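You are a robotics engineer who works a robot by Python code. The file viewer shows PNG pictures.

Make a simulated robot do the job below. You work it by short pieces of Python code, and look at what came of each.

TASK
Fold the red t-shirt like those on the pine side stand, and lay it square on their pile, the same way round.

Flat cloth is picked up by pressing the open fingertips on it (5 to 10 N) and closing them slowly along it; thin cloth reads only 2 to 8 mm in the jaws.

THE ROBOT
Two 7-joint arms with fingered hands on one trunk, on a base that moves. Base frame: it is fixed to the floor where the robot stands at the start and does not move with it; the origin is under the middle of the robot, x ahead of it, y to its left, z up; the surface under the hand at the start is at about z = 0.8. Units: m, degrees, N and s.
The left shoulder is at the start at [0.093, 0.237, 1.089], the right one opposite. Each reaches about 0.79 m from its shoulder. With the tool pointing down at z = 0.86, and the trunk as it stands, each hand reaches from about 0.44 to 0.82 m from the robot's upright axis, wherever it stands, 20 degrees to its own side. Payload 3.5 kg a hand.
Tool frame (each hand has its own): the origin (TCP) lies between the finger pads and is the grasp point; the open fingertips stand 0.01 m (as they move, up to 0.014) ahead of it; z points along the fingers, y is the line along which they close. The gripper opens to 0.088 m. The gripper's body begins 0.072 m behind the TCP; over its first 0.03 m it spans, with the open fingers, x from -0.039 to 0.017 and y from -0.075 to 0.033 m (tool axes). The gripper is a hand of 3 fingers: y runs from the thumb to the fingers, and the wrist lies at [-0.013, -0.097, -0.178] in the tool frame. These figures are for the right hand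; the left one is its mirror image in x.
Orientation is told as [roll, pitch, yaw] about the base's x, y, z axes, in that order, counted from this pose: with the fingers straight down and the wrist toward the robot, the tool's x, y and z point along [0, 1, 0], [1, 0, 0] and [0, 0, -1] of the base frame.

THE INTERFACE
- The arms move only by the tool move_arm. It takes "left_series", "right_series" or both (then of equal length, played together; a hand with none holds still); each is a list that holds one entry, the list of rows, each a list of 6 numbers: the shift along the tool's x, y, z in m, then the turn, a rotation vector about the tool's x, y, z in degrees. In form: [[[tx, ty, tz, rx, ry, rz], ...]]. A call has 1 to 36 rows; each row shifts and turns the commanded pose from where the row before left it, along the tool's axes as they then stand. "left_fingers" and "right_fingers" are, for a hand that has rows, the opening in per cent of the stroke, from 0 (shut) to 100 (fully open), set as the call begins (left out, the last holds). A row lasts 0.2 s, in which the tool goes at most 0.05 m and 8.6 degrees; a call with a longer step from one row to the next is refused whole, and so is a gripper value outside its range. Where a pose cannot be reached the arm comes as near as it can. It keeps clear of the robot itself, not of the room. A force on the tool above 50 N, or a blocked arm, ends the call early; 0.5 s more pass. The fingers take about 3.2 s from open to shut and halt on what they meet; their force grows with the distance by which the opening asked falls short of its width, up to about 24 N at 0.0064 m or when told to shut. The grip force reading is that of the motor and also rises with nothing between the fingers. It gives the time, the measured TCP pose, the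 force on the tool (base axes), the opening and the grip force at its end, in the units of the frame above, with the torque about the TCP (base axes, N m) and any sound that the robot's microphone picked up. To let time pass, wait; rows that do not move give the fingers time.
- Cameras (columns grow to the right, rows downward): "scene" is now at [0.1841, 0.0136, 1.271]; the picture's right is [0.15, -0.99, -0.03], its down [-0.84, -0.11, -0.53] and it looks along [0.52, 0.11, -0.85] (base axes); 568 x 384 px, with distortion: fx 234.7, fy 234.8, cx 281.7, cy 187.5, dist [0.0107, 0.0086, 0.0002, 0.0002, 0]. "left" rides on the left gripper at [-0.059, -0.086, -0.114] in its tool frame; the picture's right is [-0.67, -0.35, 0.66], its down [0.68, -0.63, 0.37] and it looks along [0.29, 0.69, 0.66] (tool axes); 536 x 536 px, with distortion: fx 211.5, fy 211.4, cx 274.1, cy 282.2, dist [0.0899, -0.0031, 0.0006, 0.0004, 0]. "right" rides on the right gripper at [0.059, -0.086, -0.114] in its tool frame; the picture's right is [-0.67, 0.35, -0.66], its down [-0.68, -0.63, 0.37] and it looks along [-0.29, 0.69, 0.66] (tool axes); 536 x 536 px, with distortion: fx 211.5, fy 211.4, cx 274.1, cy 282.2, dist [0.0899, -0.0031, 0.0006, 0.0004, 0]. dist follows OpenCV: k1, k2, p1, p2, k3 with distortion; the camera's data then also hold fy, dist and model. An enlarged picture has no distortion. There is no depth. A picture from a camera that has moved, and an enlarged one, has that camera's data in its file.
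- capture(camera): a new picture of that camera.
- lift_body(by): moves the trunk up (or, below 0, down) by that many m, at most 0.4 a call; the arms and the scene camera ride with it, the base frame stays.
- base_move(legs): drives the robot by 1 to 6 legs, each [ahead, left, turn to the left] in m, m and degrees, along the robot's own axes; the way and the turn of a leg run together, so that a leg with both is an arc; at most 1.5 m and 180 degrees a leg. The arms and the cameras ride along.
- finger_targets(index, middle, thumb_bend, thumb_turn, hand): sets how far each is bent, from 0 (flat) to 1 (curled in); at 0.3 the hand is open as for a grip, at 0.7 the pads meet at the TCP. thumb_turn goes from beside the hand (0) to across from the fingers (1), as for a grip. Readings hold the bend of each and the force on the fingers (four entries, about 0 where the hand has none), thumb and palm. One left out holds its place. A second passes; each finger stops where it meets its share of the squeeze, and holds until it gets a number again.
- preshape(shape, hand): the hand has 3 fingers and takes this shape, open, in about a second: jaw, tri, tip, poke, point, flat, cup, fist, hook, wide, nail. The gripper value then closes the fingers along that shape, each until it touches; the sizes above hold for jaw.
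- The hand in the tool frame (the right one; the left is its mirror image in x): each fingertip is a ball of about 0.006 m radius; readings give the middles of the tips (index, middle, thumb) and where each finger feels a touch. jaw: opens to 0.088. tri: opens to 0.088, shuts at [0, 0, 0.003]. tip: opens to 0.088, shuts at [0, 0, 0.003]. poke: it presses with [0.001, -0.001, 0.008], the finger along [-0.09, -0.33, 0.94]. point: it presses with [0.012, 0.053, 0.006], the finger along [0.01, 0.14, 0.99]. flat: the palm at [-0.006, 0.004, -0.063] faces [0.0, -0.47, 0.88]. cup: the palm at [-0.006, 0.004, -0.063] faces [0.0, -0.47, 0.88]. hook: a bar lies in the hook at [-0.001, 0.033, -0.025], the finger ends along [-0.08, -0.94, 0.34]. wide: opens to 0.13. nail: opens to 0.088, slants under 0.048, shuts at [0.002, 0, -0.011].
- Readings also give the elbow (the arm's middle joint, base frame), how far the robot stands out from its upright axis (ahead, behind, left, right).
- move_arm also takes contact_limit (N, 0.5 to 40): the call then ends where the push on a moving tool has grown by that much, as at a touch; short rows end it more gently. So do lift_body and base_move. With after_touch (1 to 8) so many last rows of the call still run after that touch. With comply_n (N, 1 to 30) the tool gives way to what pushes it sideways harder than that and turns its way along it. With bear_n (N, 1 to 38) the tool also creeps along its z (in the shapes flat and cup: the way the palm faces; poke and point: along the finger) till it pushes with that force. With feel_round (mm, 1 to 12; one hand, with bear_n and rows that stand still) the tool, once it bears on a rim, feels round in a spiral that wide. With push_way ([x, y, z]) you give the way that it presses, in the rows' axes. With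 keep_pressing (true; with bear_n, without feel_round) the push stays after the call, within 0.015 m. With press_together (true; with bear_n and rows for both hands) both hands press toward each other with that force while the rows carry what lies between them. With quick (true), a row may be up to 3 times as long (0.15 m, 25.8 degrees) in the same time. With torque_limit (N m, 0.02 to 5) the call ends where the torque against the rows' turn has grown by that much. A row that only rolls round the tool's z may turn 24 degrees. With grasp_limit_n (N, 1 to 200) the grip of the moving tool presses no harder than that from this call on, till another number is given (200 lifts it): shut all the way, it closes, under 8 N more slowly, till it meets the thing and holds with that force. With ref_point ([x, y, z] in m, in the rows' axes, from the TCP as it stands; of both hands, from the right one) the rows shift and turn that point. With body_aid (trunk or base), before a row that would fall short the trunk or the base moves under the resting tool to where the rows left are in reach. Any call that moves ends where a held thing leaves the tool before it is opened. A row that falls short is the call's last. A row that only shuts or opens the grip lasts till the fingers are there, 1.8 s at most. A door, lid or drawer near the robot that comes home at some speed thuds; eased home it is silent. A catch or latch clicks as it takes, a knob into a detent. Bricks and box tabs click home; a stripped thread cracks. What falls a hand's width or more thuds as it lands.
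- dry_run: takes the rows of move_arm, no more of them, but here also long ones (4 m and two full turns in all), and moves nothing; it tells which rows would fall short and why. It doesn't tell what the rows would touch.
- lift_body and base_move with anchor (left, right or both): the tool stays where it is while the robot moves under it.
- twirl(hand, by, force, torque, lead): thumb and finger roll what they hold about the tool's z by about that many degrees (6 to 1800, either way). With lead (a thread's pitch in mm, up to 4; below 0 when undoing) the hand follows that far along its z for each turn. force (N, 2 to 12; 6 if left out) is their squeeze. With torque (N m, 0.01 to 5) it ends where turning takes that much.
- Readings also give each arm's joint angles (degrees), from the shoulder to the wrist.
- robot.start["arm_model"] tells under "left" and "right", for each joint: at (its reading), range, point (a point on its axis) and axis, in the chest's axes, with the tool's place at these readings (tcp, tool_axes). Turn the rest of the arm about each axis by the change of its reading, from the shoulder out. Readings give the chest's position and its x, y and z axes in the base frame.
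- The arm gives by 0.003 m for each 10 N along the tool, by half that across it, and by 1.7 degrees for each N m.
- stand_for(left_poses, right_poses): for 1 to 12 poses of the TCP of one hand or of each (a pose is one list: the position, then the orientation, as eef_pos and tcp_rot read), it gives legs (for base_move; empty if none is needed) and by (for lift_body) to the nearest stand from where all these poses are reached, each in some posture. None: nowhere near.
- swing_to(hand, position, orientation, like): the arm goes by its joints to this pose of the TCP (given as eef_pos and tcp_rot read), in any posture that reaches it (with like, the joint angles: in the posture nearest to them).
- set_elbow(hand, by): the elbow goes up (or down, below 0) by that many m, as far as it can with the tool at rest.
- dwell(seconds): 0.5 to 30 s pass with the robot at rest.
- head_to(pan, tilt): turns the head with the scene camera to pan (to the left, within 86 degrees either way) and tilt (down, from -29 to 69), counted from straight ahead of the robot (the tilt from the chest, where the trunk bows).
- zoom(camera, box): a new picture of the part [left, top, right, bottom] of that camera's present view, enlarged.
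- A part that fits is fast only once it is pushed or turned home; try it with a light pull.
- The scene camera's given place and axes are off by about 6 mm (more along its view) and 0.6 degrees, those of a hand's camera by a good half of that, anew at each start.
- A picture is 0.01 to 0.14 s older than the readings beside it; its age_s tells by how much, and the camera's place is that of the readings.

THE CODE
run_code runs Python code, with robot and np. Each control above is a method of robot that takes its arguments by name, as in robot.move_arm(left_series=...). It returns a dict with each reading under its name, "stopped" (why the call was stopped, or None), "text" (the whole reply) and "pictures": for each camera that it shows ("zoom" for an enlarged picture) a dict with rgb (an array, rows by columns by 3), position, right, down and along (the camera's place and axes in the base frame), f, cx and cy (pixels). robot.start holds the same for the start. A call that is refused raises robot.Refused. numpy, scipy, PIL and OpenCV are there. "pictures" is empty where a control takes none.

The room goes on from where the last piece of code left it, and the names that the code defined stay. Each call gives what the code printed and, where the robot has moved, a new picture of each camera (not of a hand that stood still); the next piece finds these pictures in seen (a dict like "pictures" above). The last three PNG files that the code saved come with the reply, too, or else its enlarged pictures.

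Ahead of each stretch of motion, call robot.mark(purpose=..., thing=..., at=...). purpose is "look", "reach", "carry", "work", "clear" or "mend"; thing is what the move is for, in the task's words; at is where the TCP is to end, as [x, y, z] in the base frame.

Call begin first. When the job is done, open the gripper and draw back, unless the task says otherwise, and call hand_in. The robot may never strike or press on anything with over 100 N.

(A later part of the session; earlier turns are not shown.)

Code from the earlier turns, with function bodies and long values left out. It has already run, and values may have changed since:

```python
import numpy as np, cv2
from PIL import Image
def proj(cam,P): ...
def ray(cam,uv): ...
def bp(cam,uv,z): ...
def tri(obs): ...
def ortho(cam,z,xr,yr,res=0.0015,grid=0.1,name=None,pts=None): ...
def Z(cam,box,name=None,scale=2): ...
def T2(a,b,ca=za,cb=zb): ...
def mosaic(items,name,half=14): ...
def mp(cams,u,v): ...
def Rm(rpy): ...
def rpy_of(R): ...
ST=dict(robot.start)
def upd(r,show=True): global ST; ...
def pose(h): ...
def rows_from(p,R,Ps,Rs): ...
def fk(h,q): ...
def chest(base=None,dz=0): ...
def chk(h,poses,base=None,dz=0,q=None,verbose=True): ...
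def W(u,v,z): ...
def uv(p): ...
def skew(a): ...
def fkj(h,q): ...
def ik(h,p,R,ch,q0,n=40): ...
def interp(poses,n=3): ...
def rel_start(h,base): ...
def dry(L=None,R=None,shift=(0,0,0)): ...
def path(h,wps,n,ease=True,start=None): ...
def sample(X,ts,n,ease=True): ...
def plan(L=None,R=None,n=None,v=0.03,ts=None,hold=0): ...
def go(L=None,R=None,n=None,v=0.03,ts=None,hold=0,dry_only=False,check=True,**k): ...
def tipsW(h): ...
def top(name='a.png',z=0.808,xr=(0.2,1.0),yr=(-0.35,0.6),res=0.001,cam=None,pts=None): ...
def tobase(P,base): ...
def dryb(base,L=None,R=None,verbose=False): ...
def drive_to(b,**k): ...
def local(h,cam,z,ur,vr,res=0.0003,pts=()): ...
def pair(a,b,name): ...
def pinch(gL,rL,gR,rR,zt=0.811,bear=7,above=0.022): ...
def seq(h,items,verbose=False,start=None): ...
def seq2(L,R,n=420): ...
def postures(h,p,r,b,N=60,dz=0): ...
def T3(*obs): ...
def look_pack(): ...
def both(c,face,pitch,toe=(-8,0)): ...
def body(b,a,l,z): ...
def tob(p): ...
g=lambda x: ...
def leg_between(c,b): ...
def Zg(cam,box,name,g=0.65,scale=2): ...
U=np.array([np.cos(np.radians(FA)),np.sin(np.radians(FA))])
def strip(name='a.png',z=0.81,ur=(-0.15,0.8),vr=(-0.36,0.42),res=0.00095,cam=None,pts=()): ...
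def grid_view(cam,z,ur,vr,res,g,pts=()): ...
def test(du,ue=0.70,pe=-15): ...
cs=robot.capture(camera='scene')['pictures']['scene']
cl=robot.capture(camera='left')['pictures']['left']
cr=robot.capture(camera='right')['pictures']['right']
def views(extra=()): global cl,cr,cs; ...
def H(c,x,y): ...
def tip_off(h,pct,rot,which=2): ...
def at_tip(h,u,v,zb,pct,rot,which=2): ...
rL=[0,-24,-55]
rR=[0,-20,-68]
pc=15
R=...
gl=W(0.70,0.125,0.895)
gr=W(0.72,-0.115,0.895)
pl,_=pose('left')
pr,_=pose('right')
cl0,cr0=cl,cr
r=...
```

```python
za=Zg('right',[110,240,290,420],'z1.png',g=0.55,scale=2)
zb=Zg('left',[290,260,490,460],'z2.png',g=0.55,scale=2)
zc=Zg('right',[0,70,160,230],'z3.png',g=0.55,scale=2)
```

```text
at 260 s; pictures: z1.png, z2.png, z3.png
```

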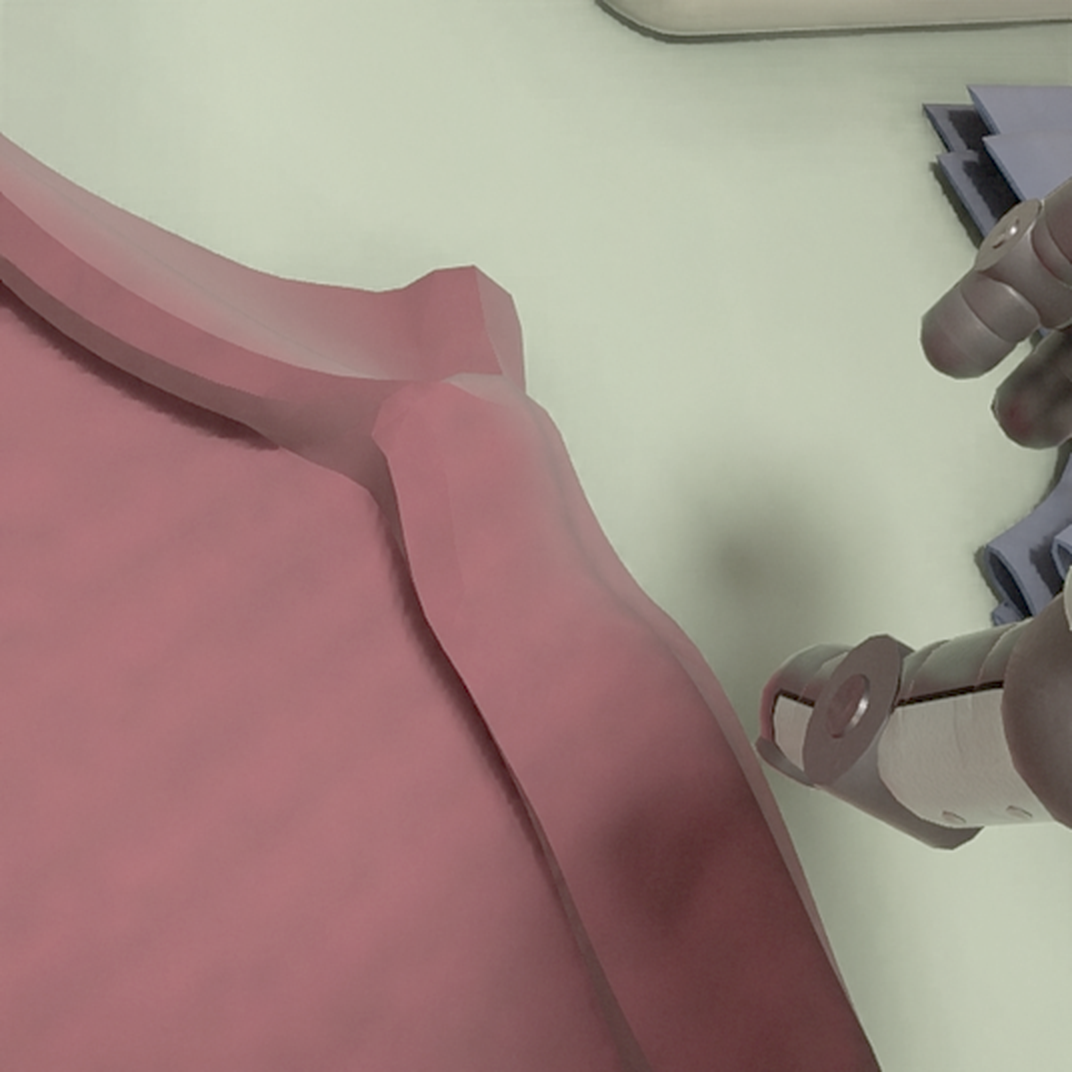

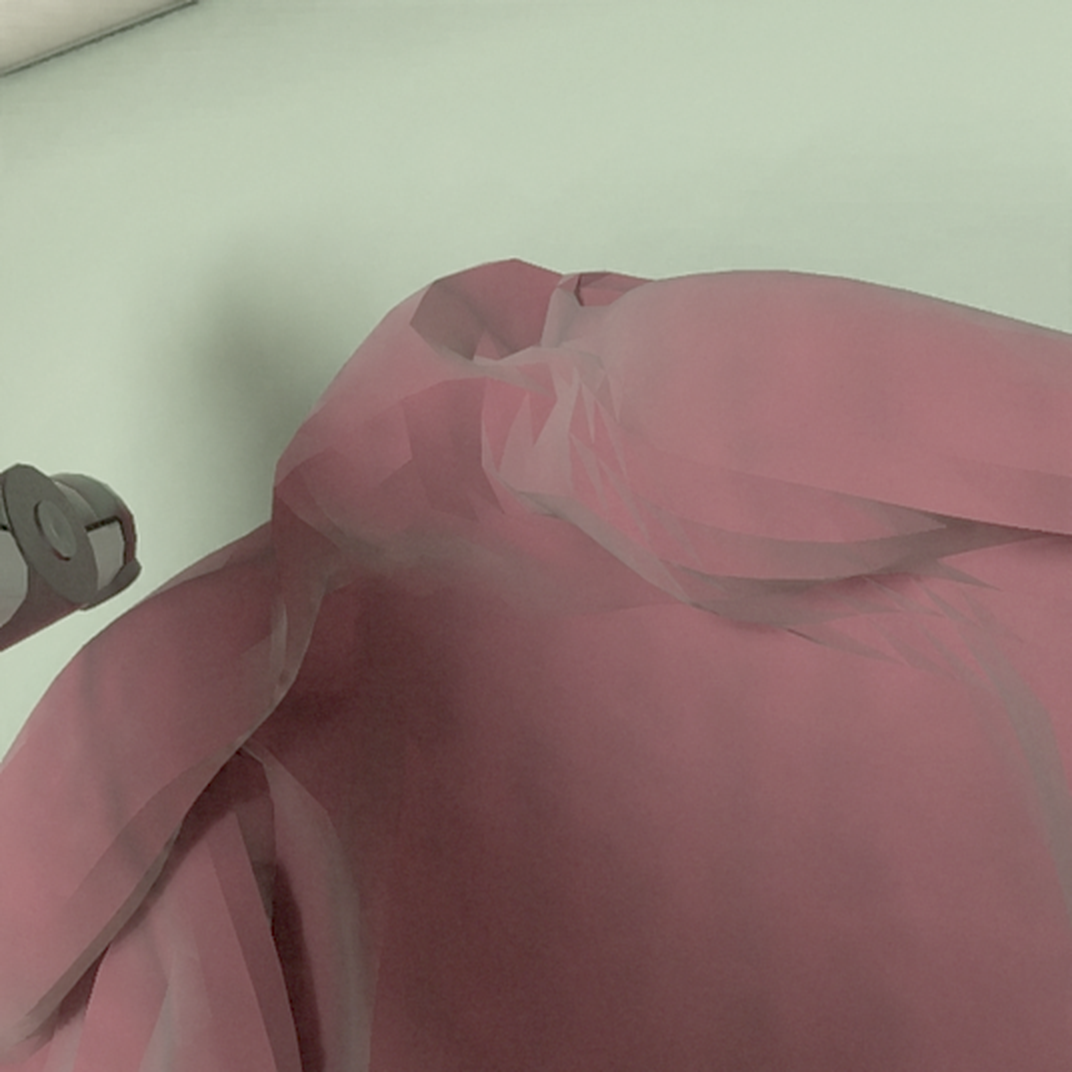

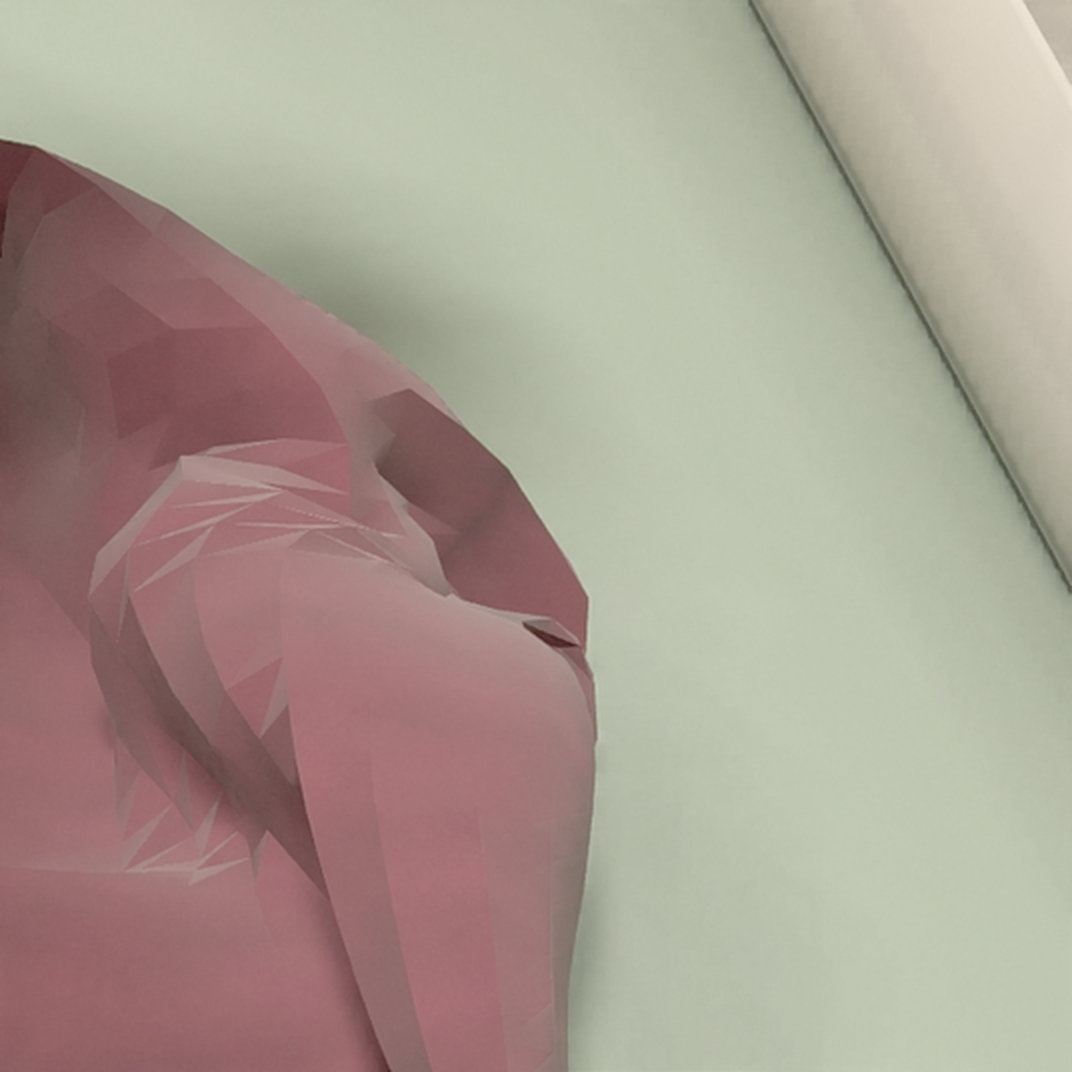

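```python
def ZP(c,x,y): return (c,((x-.5)/2,(y-.5)/2))
def show(n,*obs):
    p,e=tri(list(obs));print(n,uv(p),round(float(p[2]),3),[x.tolist() for x in e]);return p
show('near neck tab top',ZP(za,474,266),H(cr0,1113,446))
show('near neck tab right',ZP(za,513,298),H(cr0,1125,462))
show('near neck tab left',ZP(za,385,291),H(cr0,1070,461))
show('near ridge corner',ZP(za,372,434),H(cr0,1075,531))
show('near valley',ZP(za,368,488),H(cr0,1068,563))
show('far dark opening',ZP(zb,578,295),ZP(zc,555,635))
show('far outer',ZP(zb,515,260),ZP(zc,587,597))
show('far crater rim',ZP(zb,413,325),ZP(zc,385,400))
show('far crater rim2',ZP(zb,432,283),ZP(zc,412,390))
show('far pleat corner',ZP(zb,500,488),ZP(zc,182,460))
show('far pleat corner2',ZP(zb,690,600),ZP(zc,92,640))
zs=Zg('scene',[200,80,330,170],'z1.png',g=0.55,scale=2)
strip('a.png',cam=cs,z=0.81,ur=(-0.05,0.9),vr=(-0.36,0.42))
```

```text
near neck tab top [ 0.746 -0.053] 0.826 [[0.1, 0.1], [-0.0, -0.1]]
near neck tab right [ 0.756 -0.059] 0.817 [[0.2, 0.9], [-0.1, -0.5]]
near neck tab left [ 0.737 -0.049] 0.816 [[0.2, 0.4], [-0.1, -0.2]]
near ridge corner [ 0.718 -0.068] 0.821 [[1.0, -1.6], [-0.6, 1.4]]
near valley [ 0.718 -0.074] 0.811 [[0.3, -0.2], [-0.2, 0.2]]
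far dark opening [0.734 0.079] 0.821 [[-0.0, -0.3], [-0.3, 0.0]]
far outer [0.744 0.089] 0.819 [[0.3, 1.3], [1.8, -0.3]]
far crater rim [0.723 0.096] 0.838 [[1.3, 6.1], [9.1, -0.8]]
far crater rim2 [0.72  0.087] 0.848 [[2.8, 10.8], [15.3, -2.2]]
far pleat corner [0.702 0.089] 0.83 [[0.2, 2.0], [3.2, 0.1]]
far pleat corner2 [0.688 0.072] 0.821 [[0.4, 3.6], [5.6, 0.1]]
at 260 s; pictures: z1.png, a.png
```

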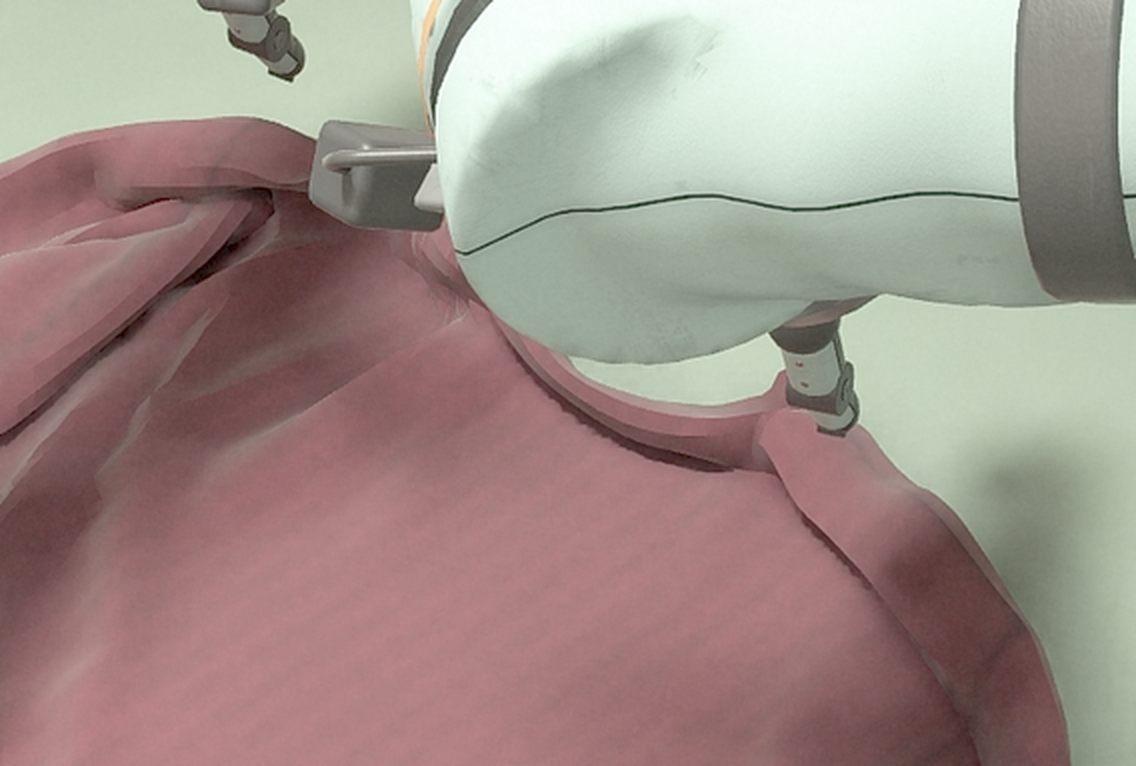

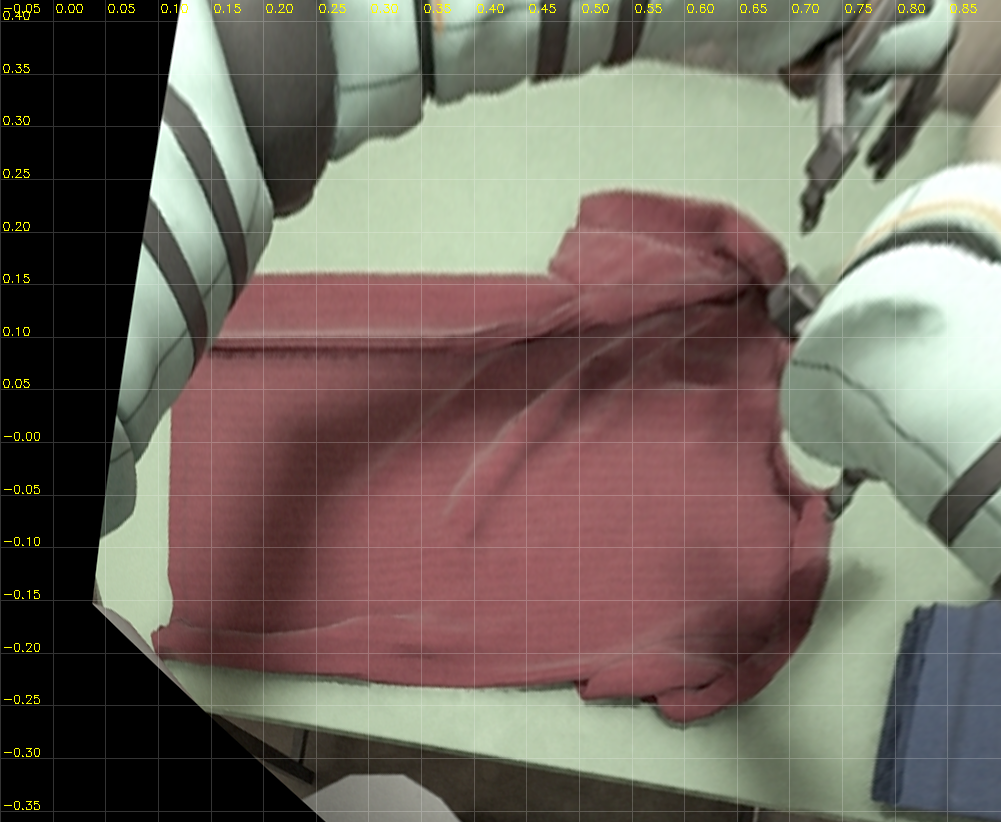

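```python
c0=robot.start['pictures']['scene']
a=grid_view(c0,0.808,(-0.1,0.9),(-0.40,0.45),0.0012,.05)
Image.fromarray(np.vstack([np.pad(a,((0,0),(0,1136-a.shape[1]),(0,0))),np.array(Image.fromarray(c0['rgb']).resize((1136,768)))])).save('a.png')
zs=Zg('scene',[20,300,120,384],'z1.png',g=0.55,scale=2)
zs2=Zg('scene',[150,80,260,160],'z2.png',g=0.55,scale=2)
```

```text
at 260 s; pictures: a.png, z1.png, z2.png
```

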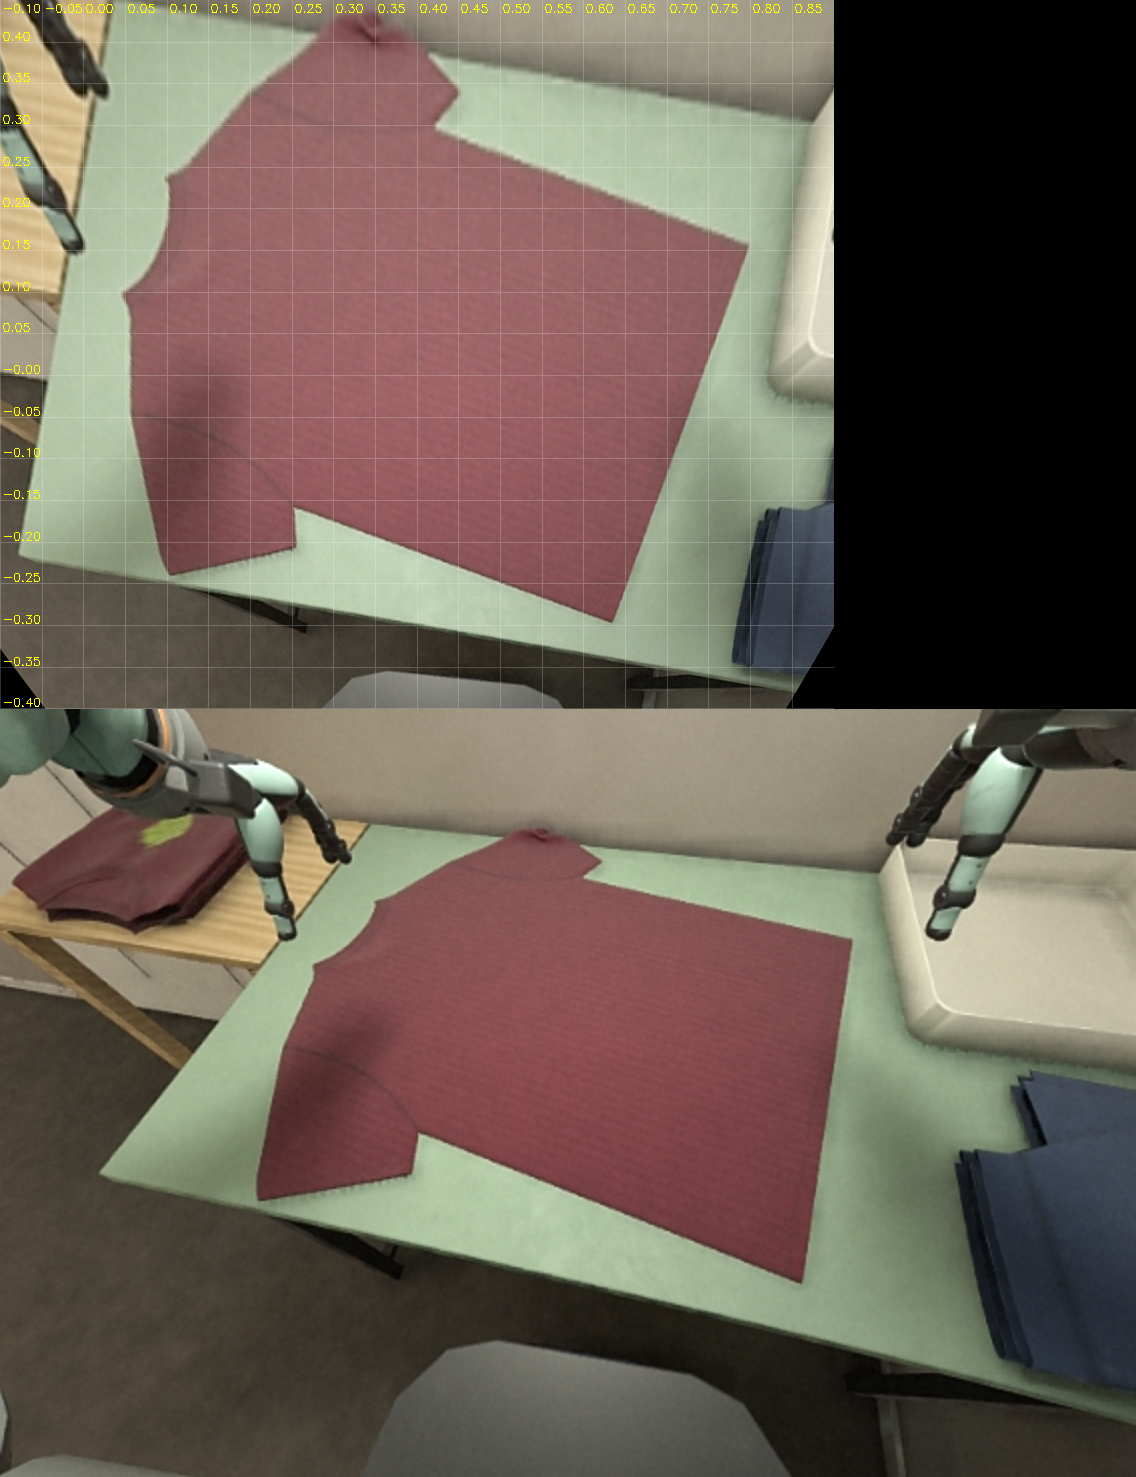

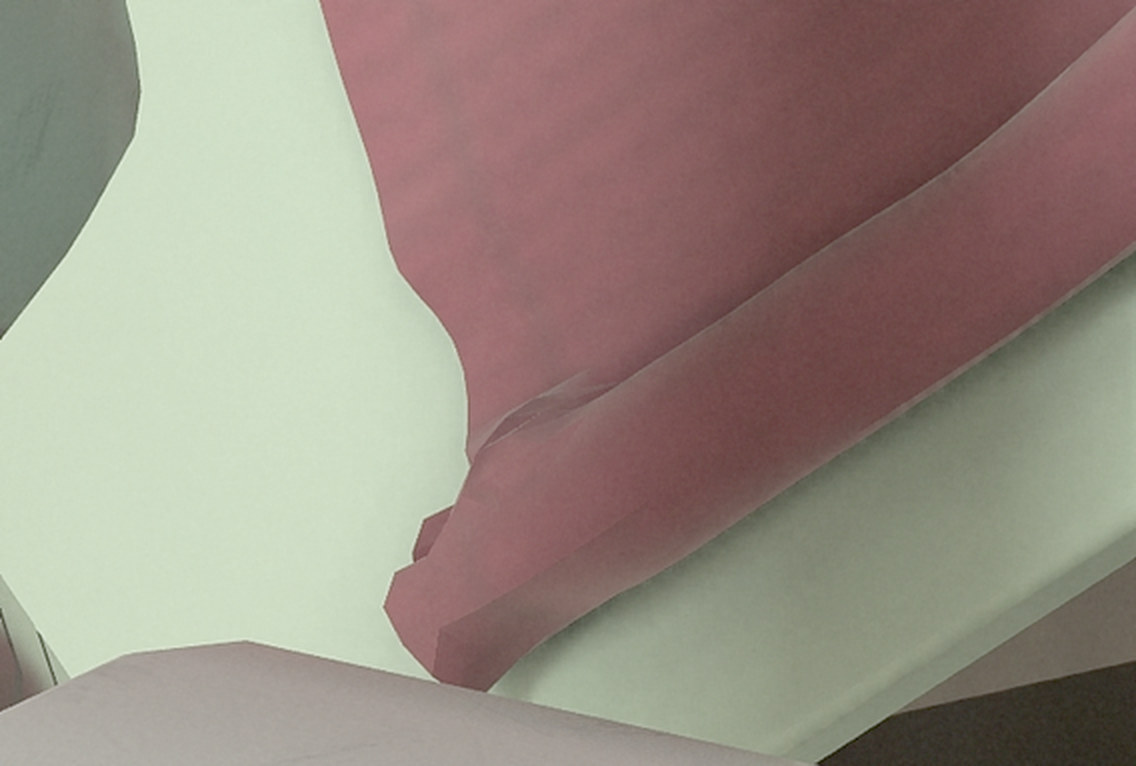

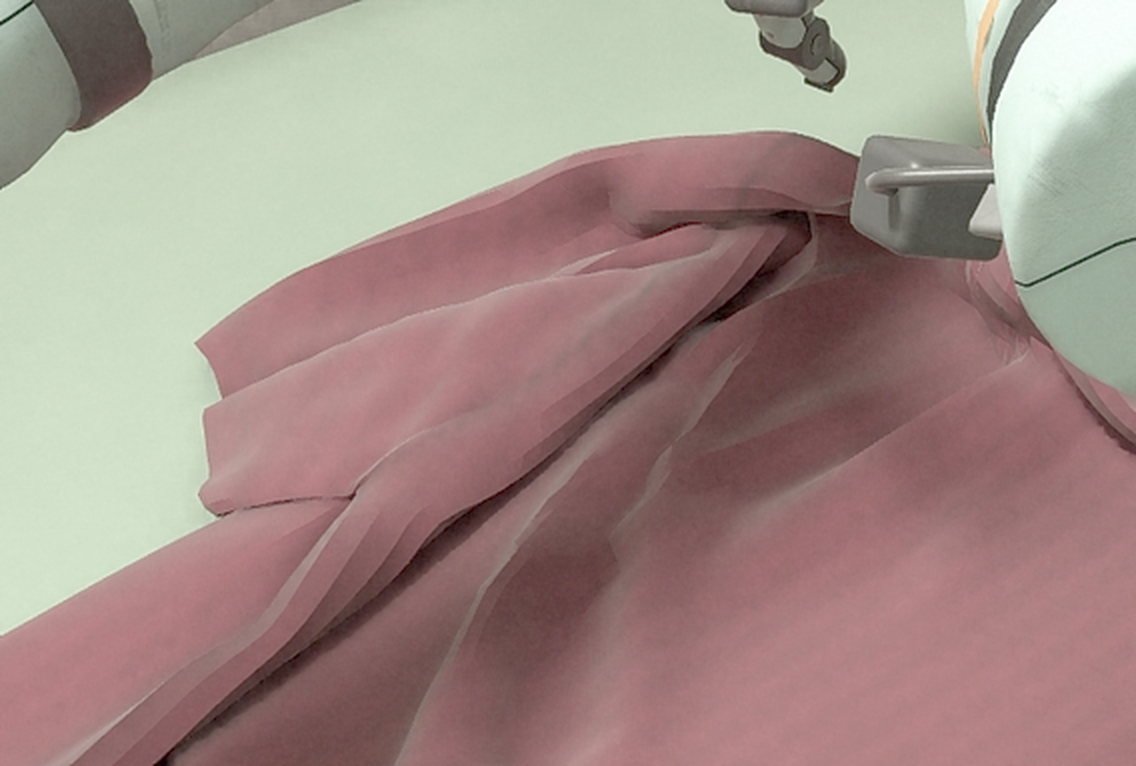

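```python
cur=ST['robot x, y, heading'];print(cur,ST['trunk travel left (down, up)'],ST['left_joint angles'],ST['right_joint angles'])
B0=[-0.047,0.695,-45]
def tst(B,dz,items):
    L=[(B,W(u,vl,z-dz),rl) for u,z,vl,vr,rl,rr in items];R=[(B,W(u,vr,z-dz),rr) for u,z,vl,vr,rl,rr in items]
    return seq2(L,R)
low=[(0.13,0.9,0.11,-0.19,[0,-10,-20],[0,-5,-40]),(0.125,0.815,0.10,-0.19,[0,0,-5],[0,0,-40]),(0.14,0.95,0.2,-0.2,[0,-15,-20],[0,-10,-45])]
print('low',tst(B0,0,low))
for top in (1.25,1.40,1.52):
  for u in (0.13,0.22,0.30):
    for pit in (-50,-80):
      print(top,u,pit,tst(B0,0,low+[((0.14+u)/2,(0.95+top)/2,0.21,-0.21,[0,(pit-15)/2,-30],[0,(pit-10)/2,-45]),(u,top,0.21,-0.21,[0,pit,-35],[0,pit,-45])])[:260])
```

```text
[0.0108, 0.163, -44.4] [-0.171, 0.284] [75.9, 51.6, -53.4, 68.8, 67.1, -50.3, 42.5] [109.0, 19.9, -91.7, 76.6, 86.4, -102.9, 139.7]
low every row is in reach
1.25 0.13 -50 every row is in reach
1.25 0.13 -80 every row is in reach
1.25 0.22 -50 every row is in reach
1.25 0.22 -80 every row is in reach
1.25 0.3 -50 left hand would fall short: row 5 (row 5: the arm is stretched; short by 0.136 m and 15.0 degrees; no clear posture reaches the last pose from here; it does with the base 0.1 m ahead and 0.0 to the left; with body_aid the robot looks for a place from which the
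1.25 0.3 -80 left hand would fall short: row 5 (row 5: the arm is stretched; short by 0.065 m and 13.0 degrees; no clear posture reaches the last pose from here; it does with the base 0.1 m ahead and 0.0 to the left; with body_aid the robot looks for a place from which the
1.4 0.13 -50 every row is in reach
1.4 0.13 -80 every row is in reach
1.4 0.22 -50 left hand would fall short: row 5 (row 5: the arm is stretched; short by 0.145 m and 12.0 degrees; no clear posture reaches the last pose from here; it does with the base 0.1 m ahead and 0.0 to the left and the trunk moved by 0.15; with body_aid the robot look
1.4 0.22 -80 left hand would fall short: row 5 (row 5: the arm is stretched; short by 0.029 m and 4.0 degrees; no clear posture reaches the last pose from here; it does with the base 0.1 m ahead and 0.0 to the left; with body_aid the robot looks for a place from which the 
1.4 0.3 -50 left hand would fall short: row 4, 5 (row 4: the arm is stretched; short by 0.022 m and 2.0 degrees; no clear posture reaches the last pose from here; it does with the base 0.2 m ahead and 0.0 to the left; with body_aid the robot looks for a place from which t
1.4 0.3 -80 left hand would fall short: row 5 (row 5: the arm is stretched; short by 0.156 m and 22.0 degrees; no clear posture reaches the last pose from here; it does with the base 0.2 m ahead and 0.0 to the left; with body_aid the robot looks for a place from which the
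1.52 0.13 -50 left hand would fall short: row 5 (row 5: the arm is stretched; short by 0.173 m and 11.0 degrees; the last pose is in reach with the trunk moved by 0.25 m; with body_aid the robot looks for a place from which the rows are in reach)
1.52 0.13 -80 left hand would fall short: row 5 (row 5: the arm is stretched; short by 0.03 m and 3.0 degrees; the last pose is in reach with the trunk moved by 0.05 m; with body_aid the robot looks for a place from which the rows are in reach)
1.52 0.22 -50 left hand would fall short: row 5 (row 5: the arm is stretched; short by 0.283 m and 18.0 degrees; no clear posture reaches the last pose from here; it does with the base 0.2 m ahead and 0.0 to the left and the trunk moved by 0.15; with body_aid the robot look
1.52 0.22 -80 left hand would fall short: row 5 (row 5: the arm is stretched; short by 0.154 m and 17.0 degrees; no clear posture reaches the last pose from here; it does with the base 0.1 m ahead and 0.0 to the left and the trunk moved by 0.15; with body_aid the robot look
1.52 0.3 -50 left hand would fall short: row 4, 5 (row 4: the arm is stretched; short by 0.073 m and 5.0 degrees; no clear posture reaches the last pose from here; it does with the base 0.2 m ahead and 0.0 to the left and the trunk moved by 0.15; with body_aid the robot lo
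1.52 0.3 -80 left hand would fall short: row 5 (row 5: the arm is stretched; short by 0.27 m and 30.0 degrees; no clear posture reaches the last pose from here; it does with the base 0.2 m ahead and 0.0 to the left; with body_aid the robot looks for a place from which the
at 260 s; pictures: scene
```

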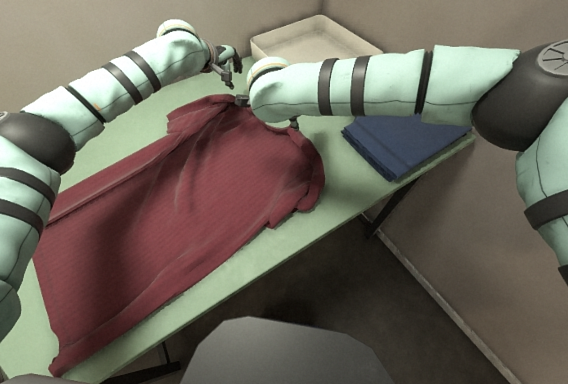

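```python
B0=[-0.045,0.66,-45]
gl=W(0.135,0.105,0.885);gr=W(0.125,-0.185,0.885)
robot.mark(purpose='reach',thing='hem of the red t-shirt',at=[float(x) for x in gl])
r=drive_to(B0)
r=go(L=[(gl,[0,-5,-5])],R=[(gr,[0,-3,-25])],v=0.025,left_fingers=52,right_fingers=52)
views()
pair(grid_view(cl,0.812,(0.0,0.4),(-0.1,0.3),0.0006,.05),grid_view(cr,0.812,(0.0,0.4),(-0.33,0.07),0.0006,.05),'a.png')
```

```text
leg [-0.389  0.314 -0.6  ]
t 263.7 stopped None base [-0.0514, 0.6571, -44.8]
  left [0.6497, 0.2908, 0.896] [-0.2, -16.1, -55.5] F [-0.3, 0.4, -0.8] w 0.0389 gf 0.1 ff [0.2, 0.0, 0.1, 0.0, 0.0, 0.1]
  right [0.4123, 0.249, 0.8966] [0.0, -10.2, -66.6] F [-0.9, 0.6, 0.0] w 0.0389 gf 0.0 ff [0.1, 0.0, 0.0, 0.0, 0.0, 0.0]
t 266.2 stopped None base [-0.0513, 0.6571, -44.8]
  left [0.6328, 0.366, 0.8848] [0.1, -5.0, -5.0] F [0.1, -0.9, -0.5] w 0.0444 gf 0.1 ff [0.0, 0.0, 0.0, 0.1, 0.0, 0.0]
  right [0.3439, 0.3457, 0.8851] [0.0, -3.2, -25.0] F [-0.1, -0.2, 0.4] w 0.0444 gf 0.1 ff [0.0, 0.0, 0.1, 0.0, 0.0, 0.1]
at 266 s; pictures: scene, right, left, s.png, h.png, a.png
```

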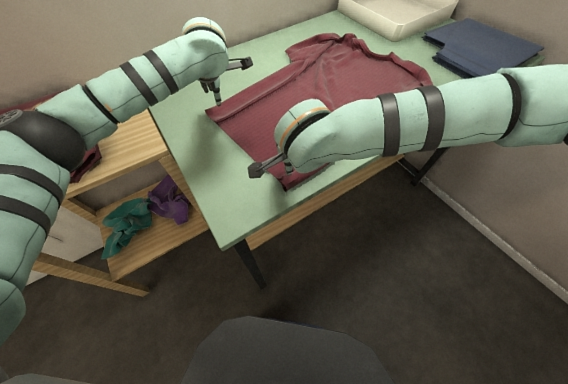

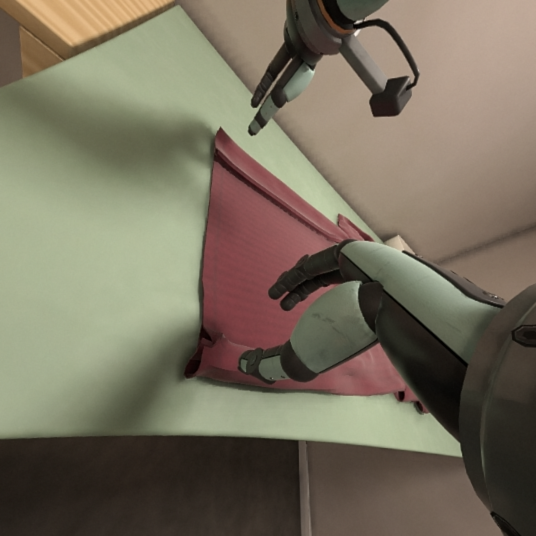

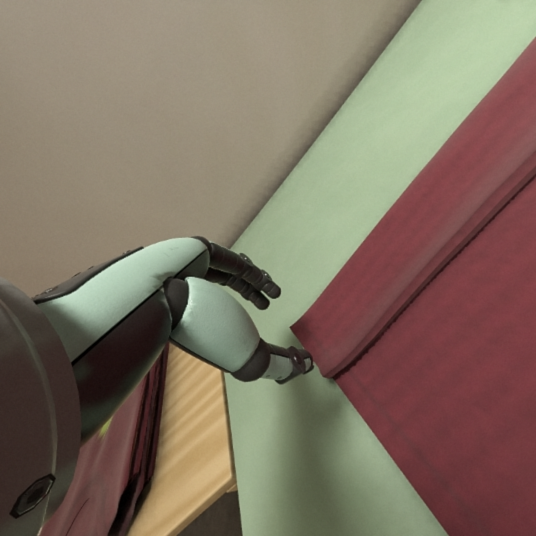

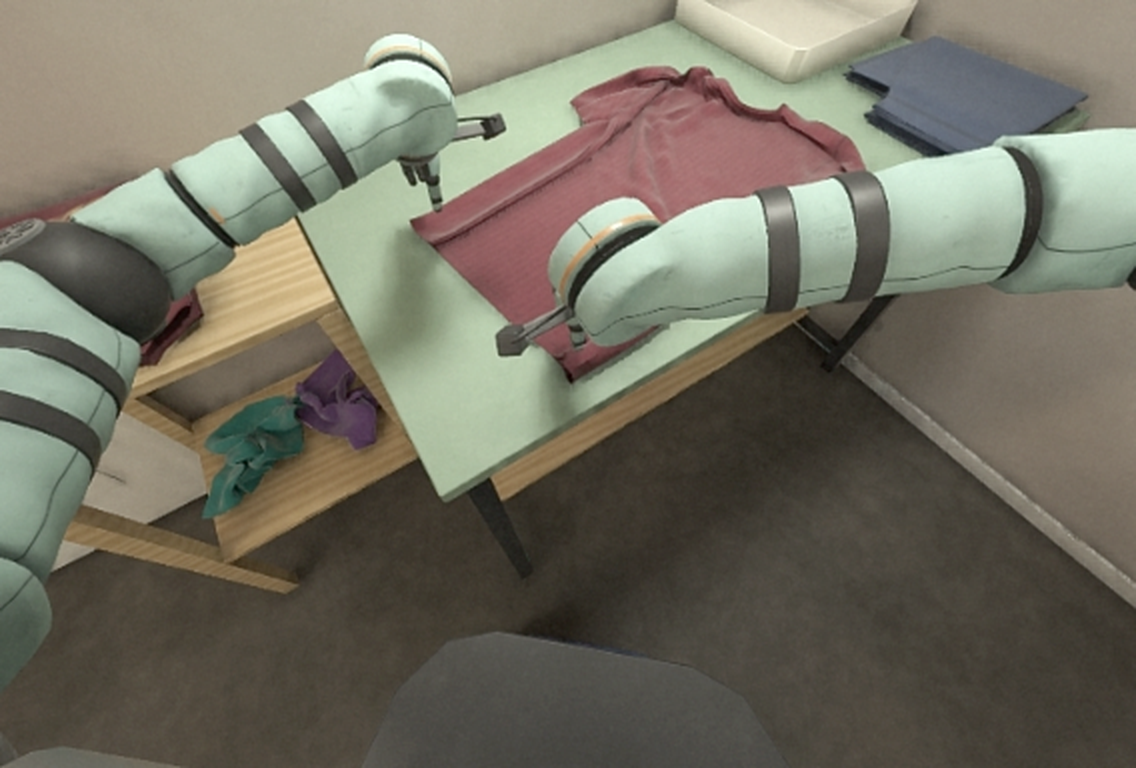

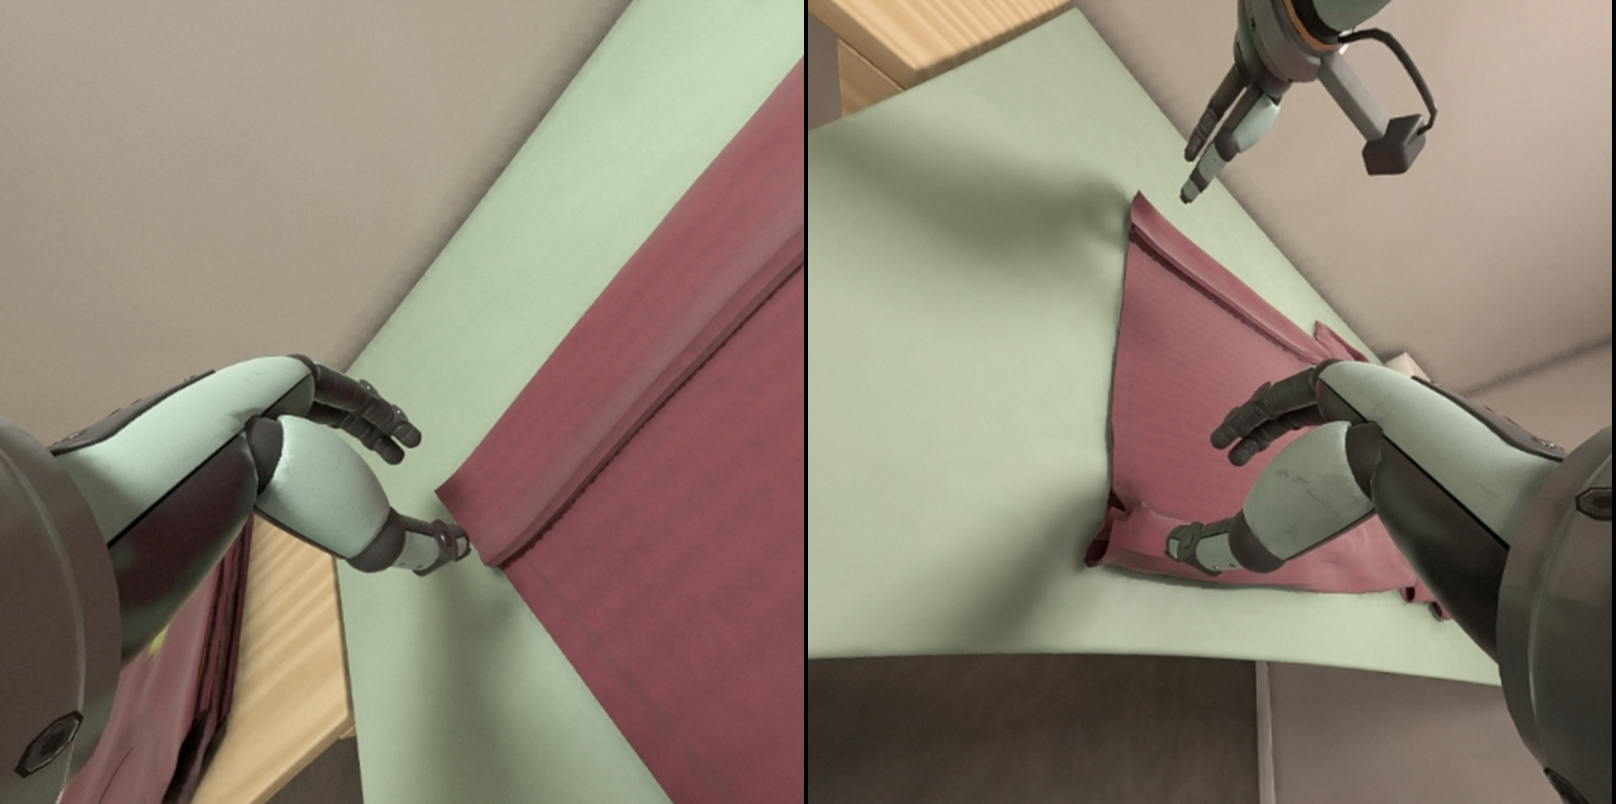

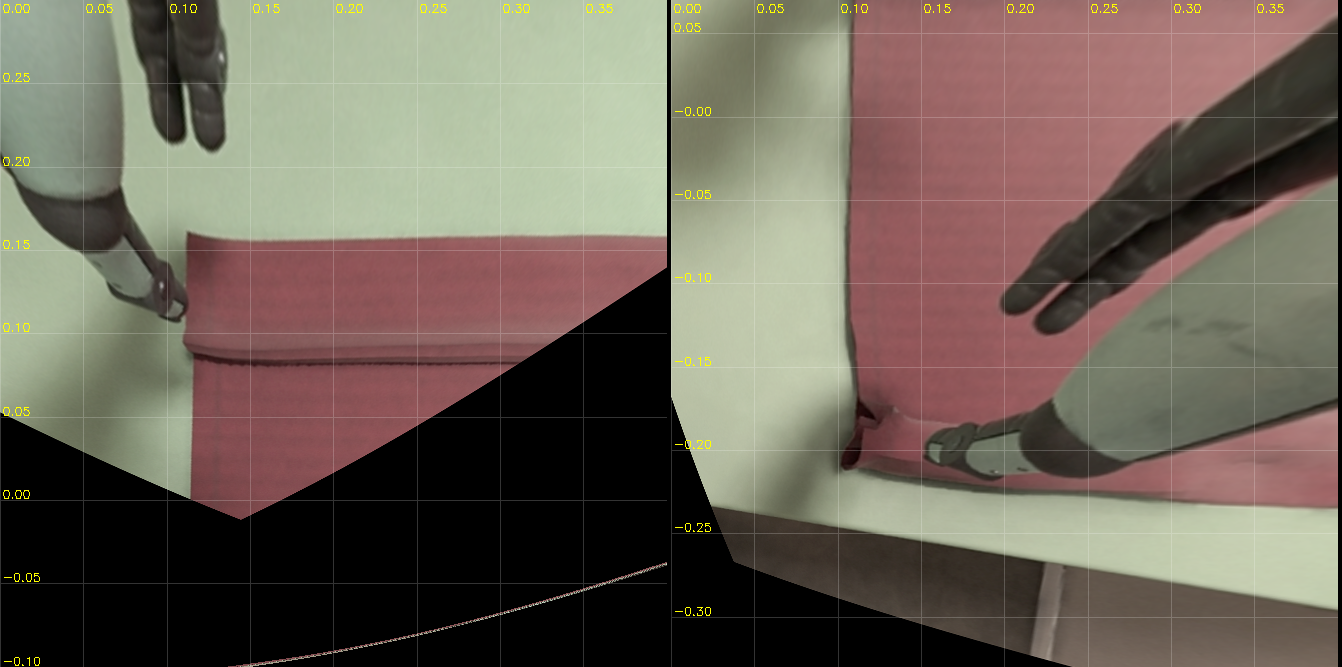

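```python
za=Zg('right',[165,305,265,405],'z1.png',g=0.5,scale=2)
zb=Zg('right',[190,110,260,180],'z2.png',g=0.5,scale=2)
zc=Zg('left',[275,300,375,400],'z3.png',g=0.5,scale=2)
```

```text
at 266 s; pictures: z1.png, z2.png, z3.png
```

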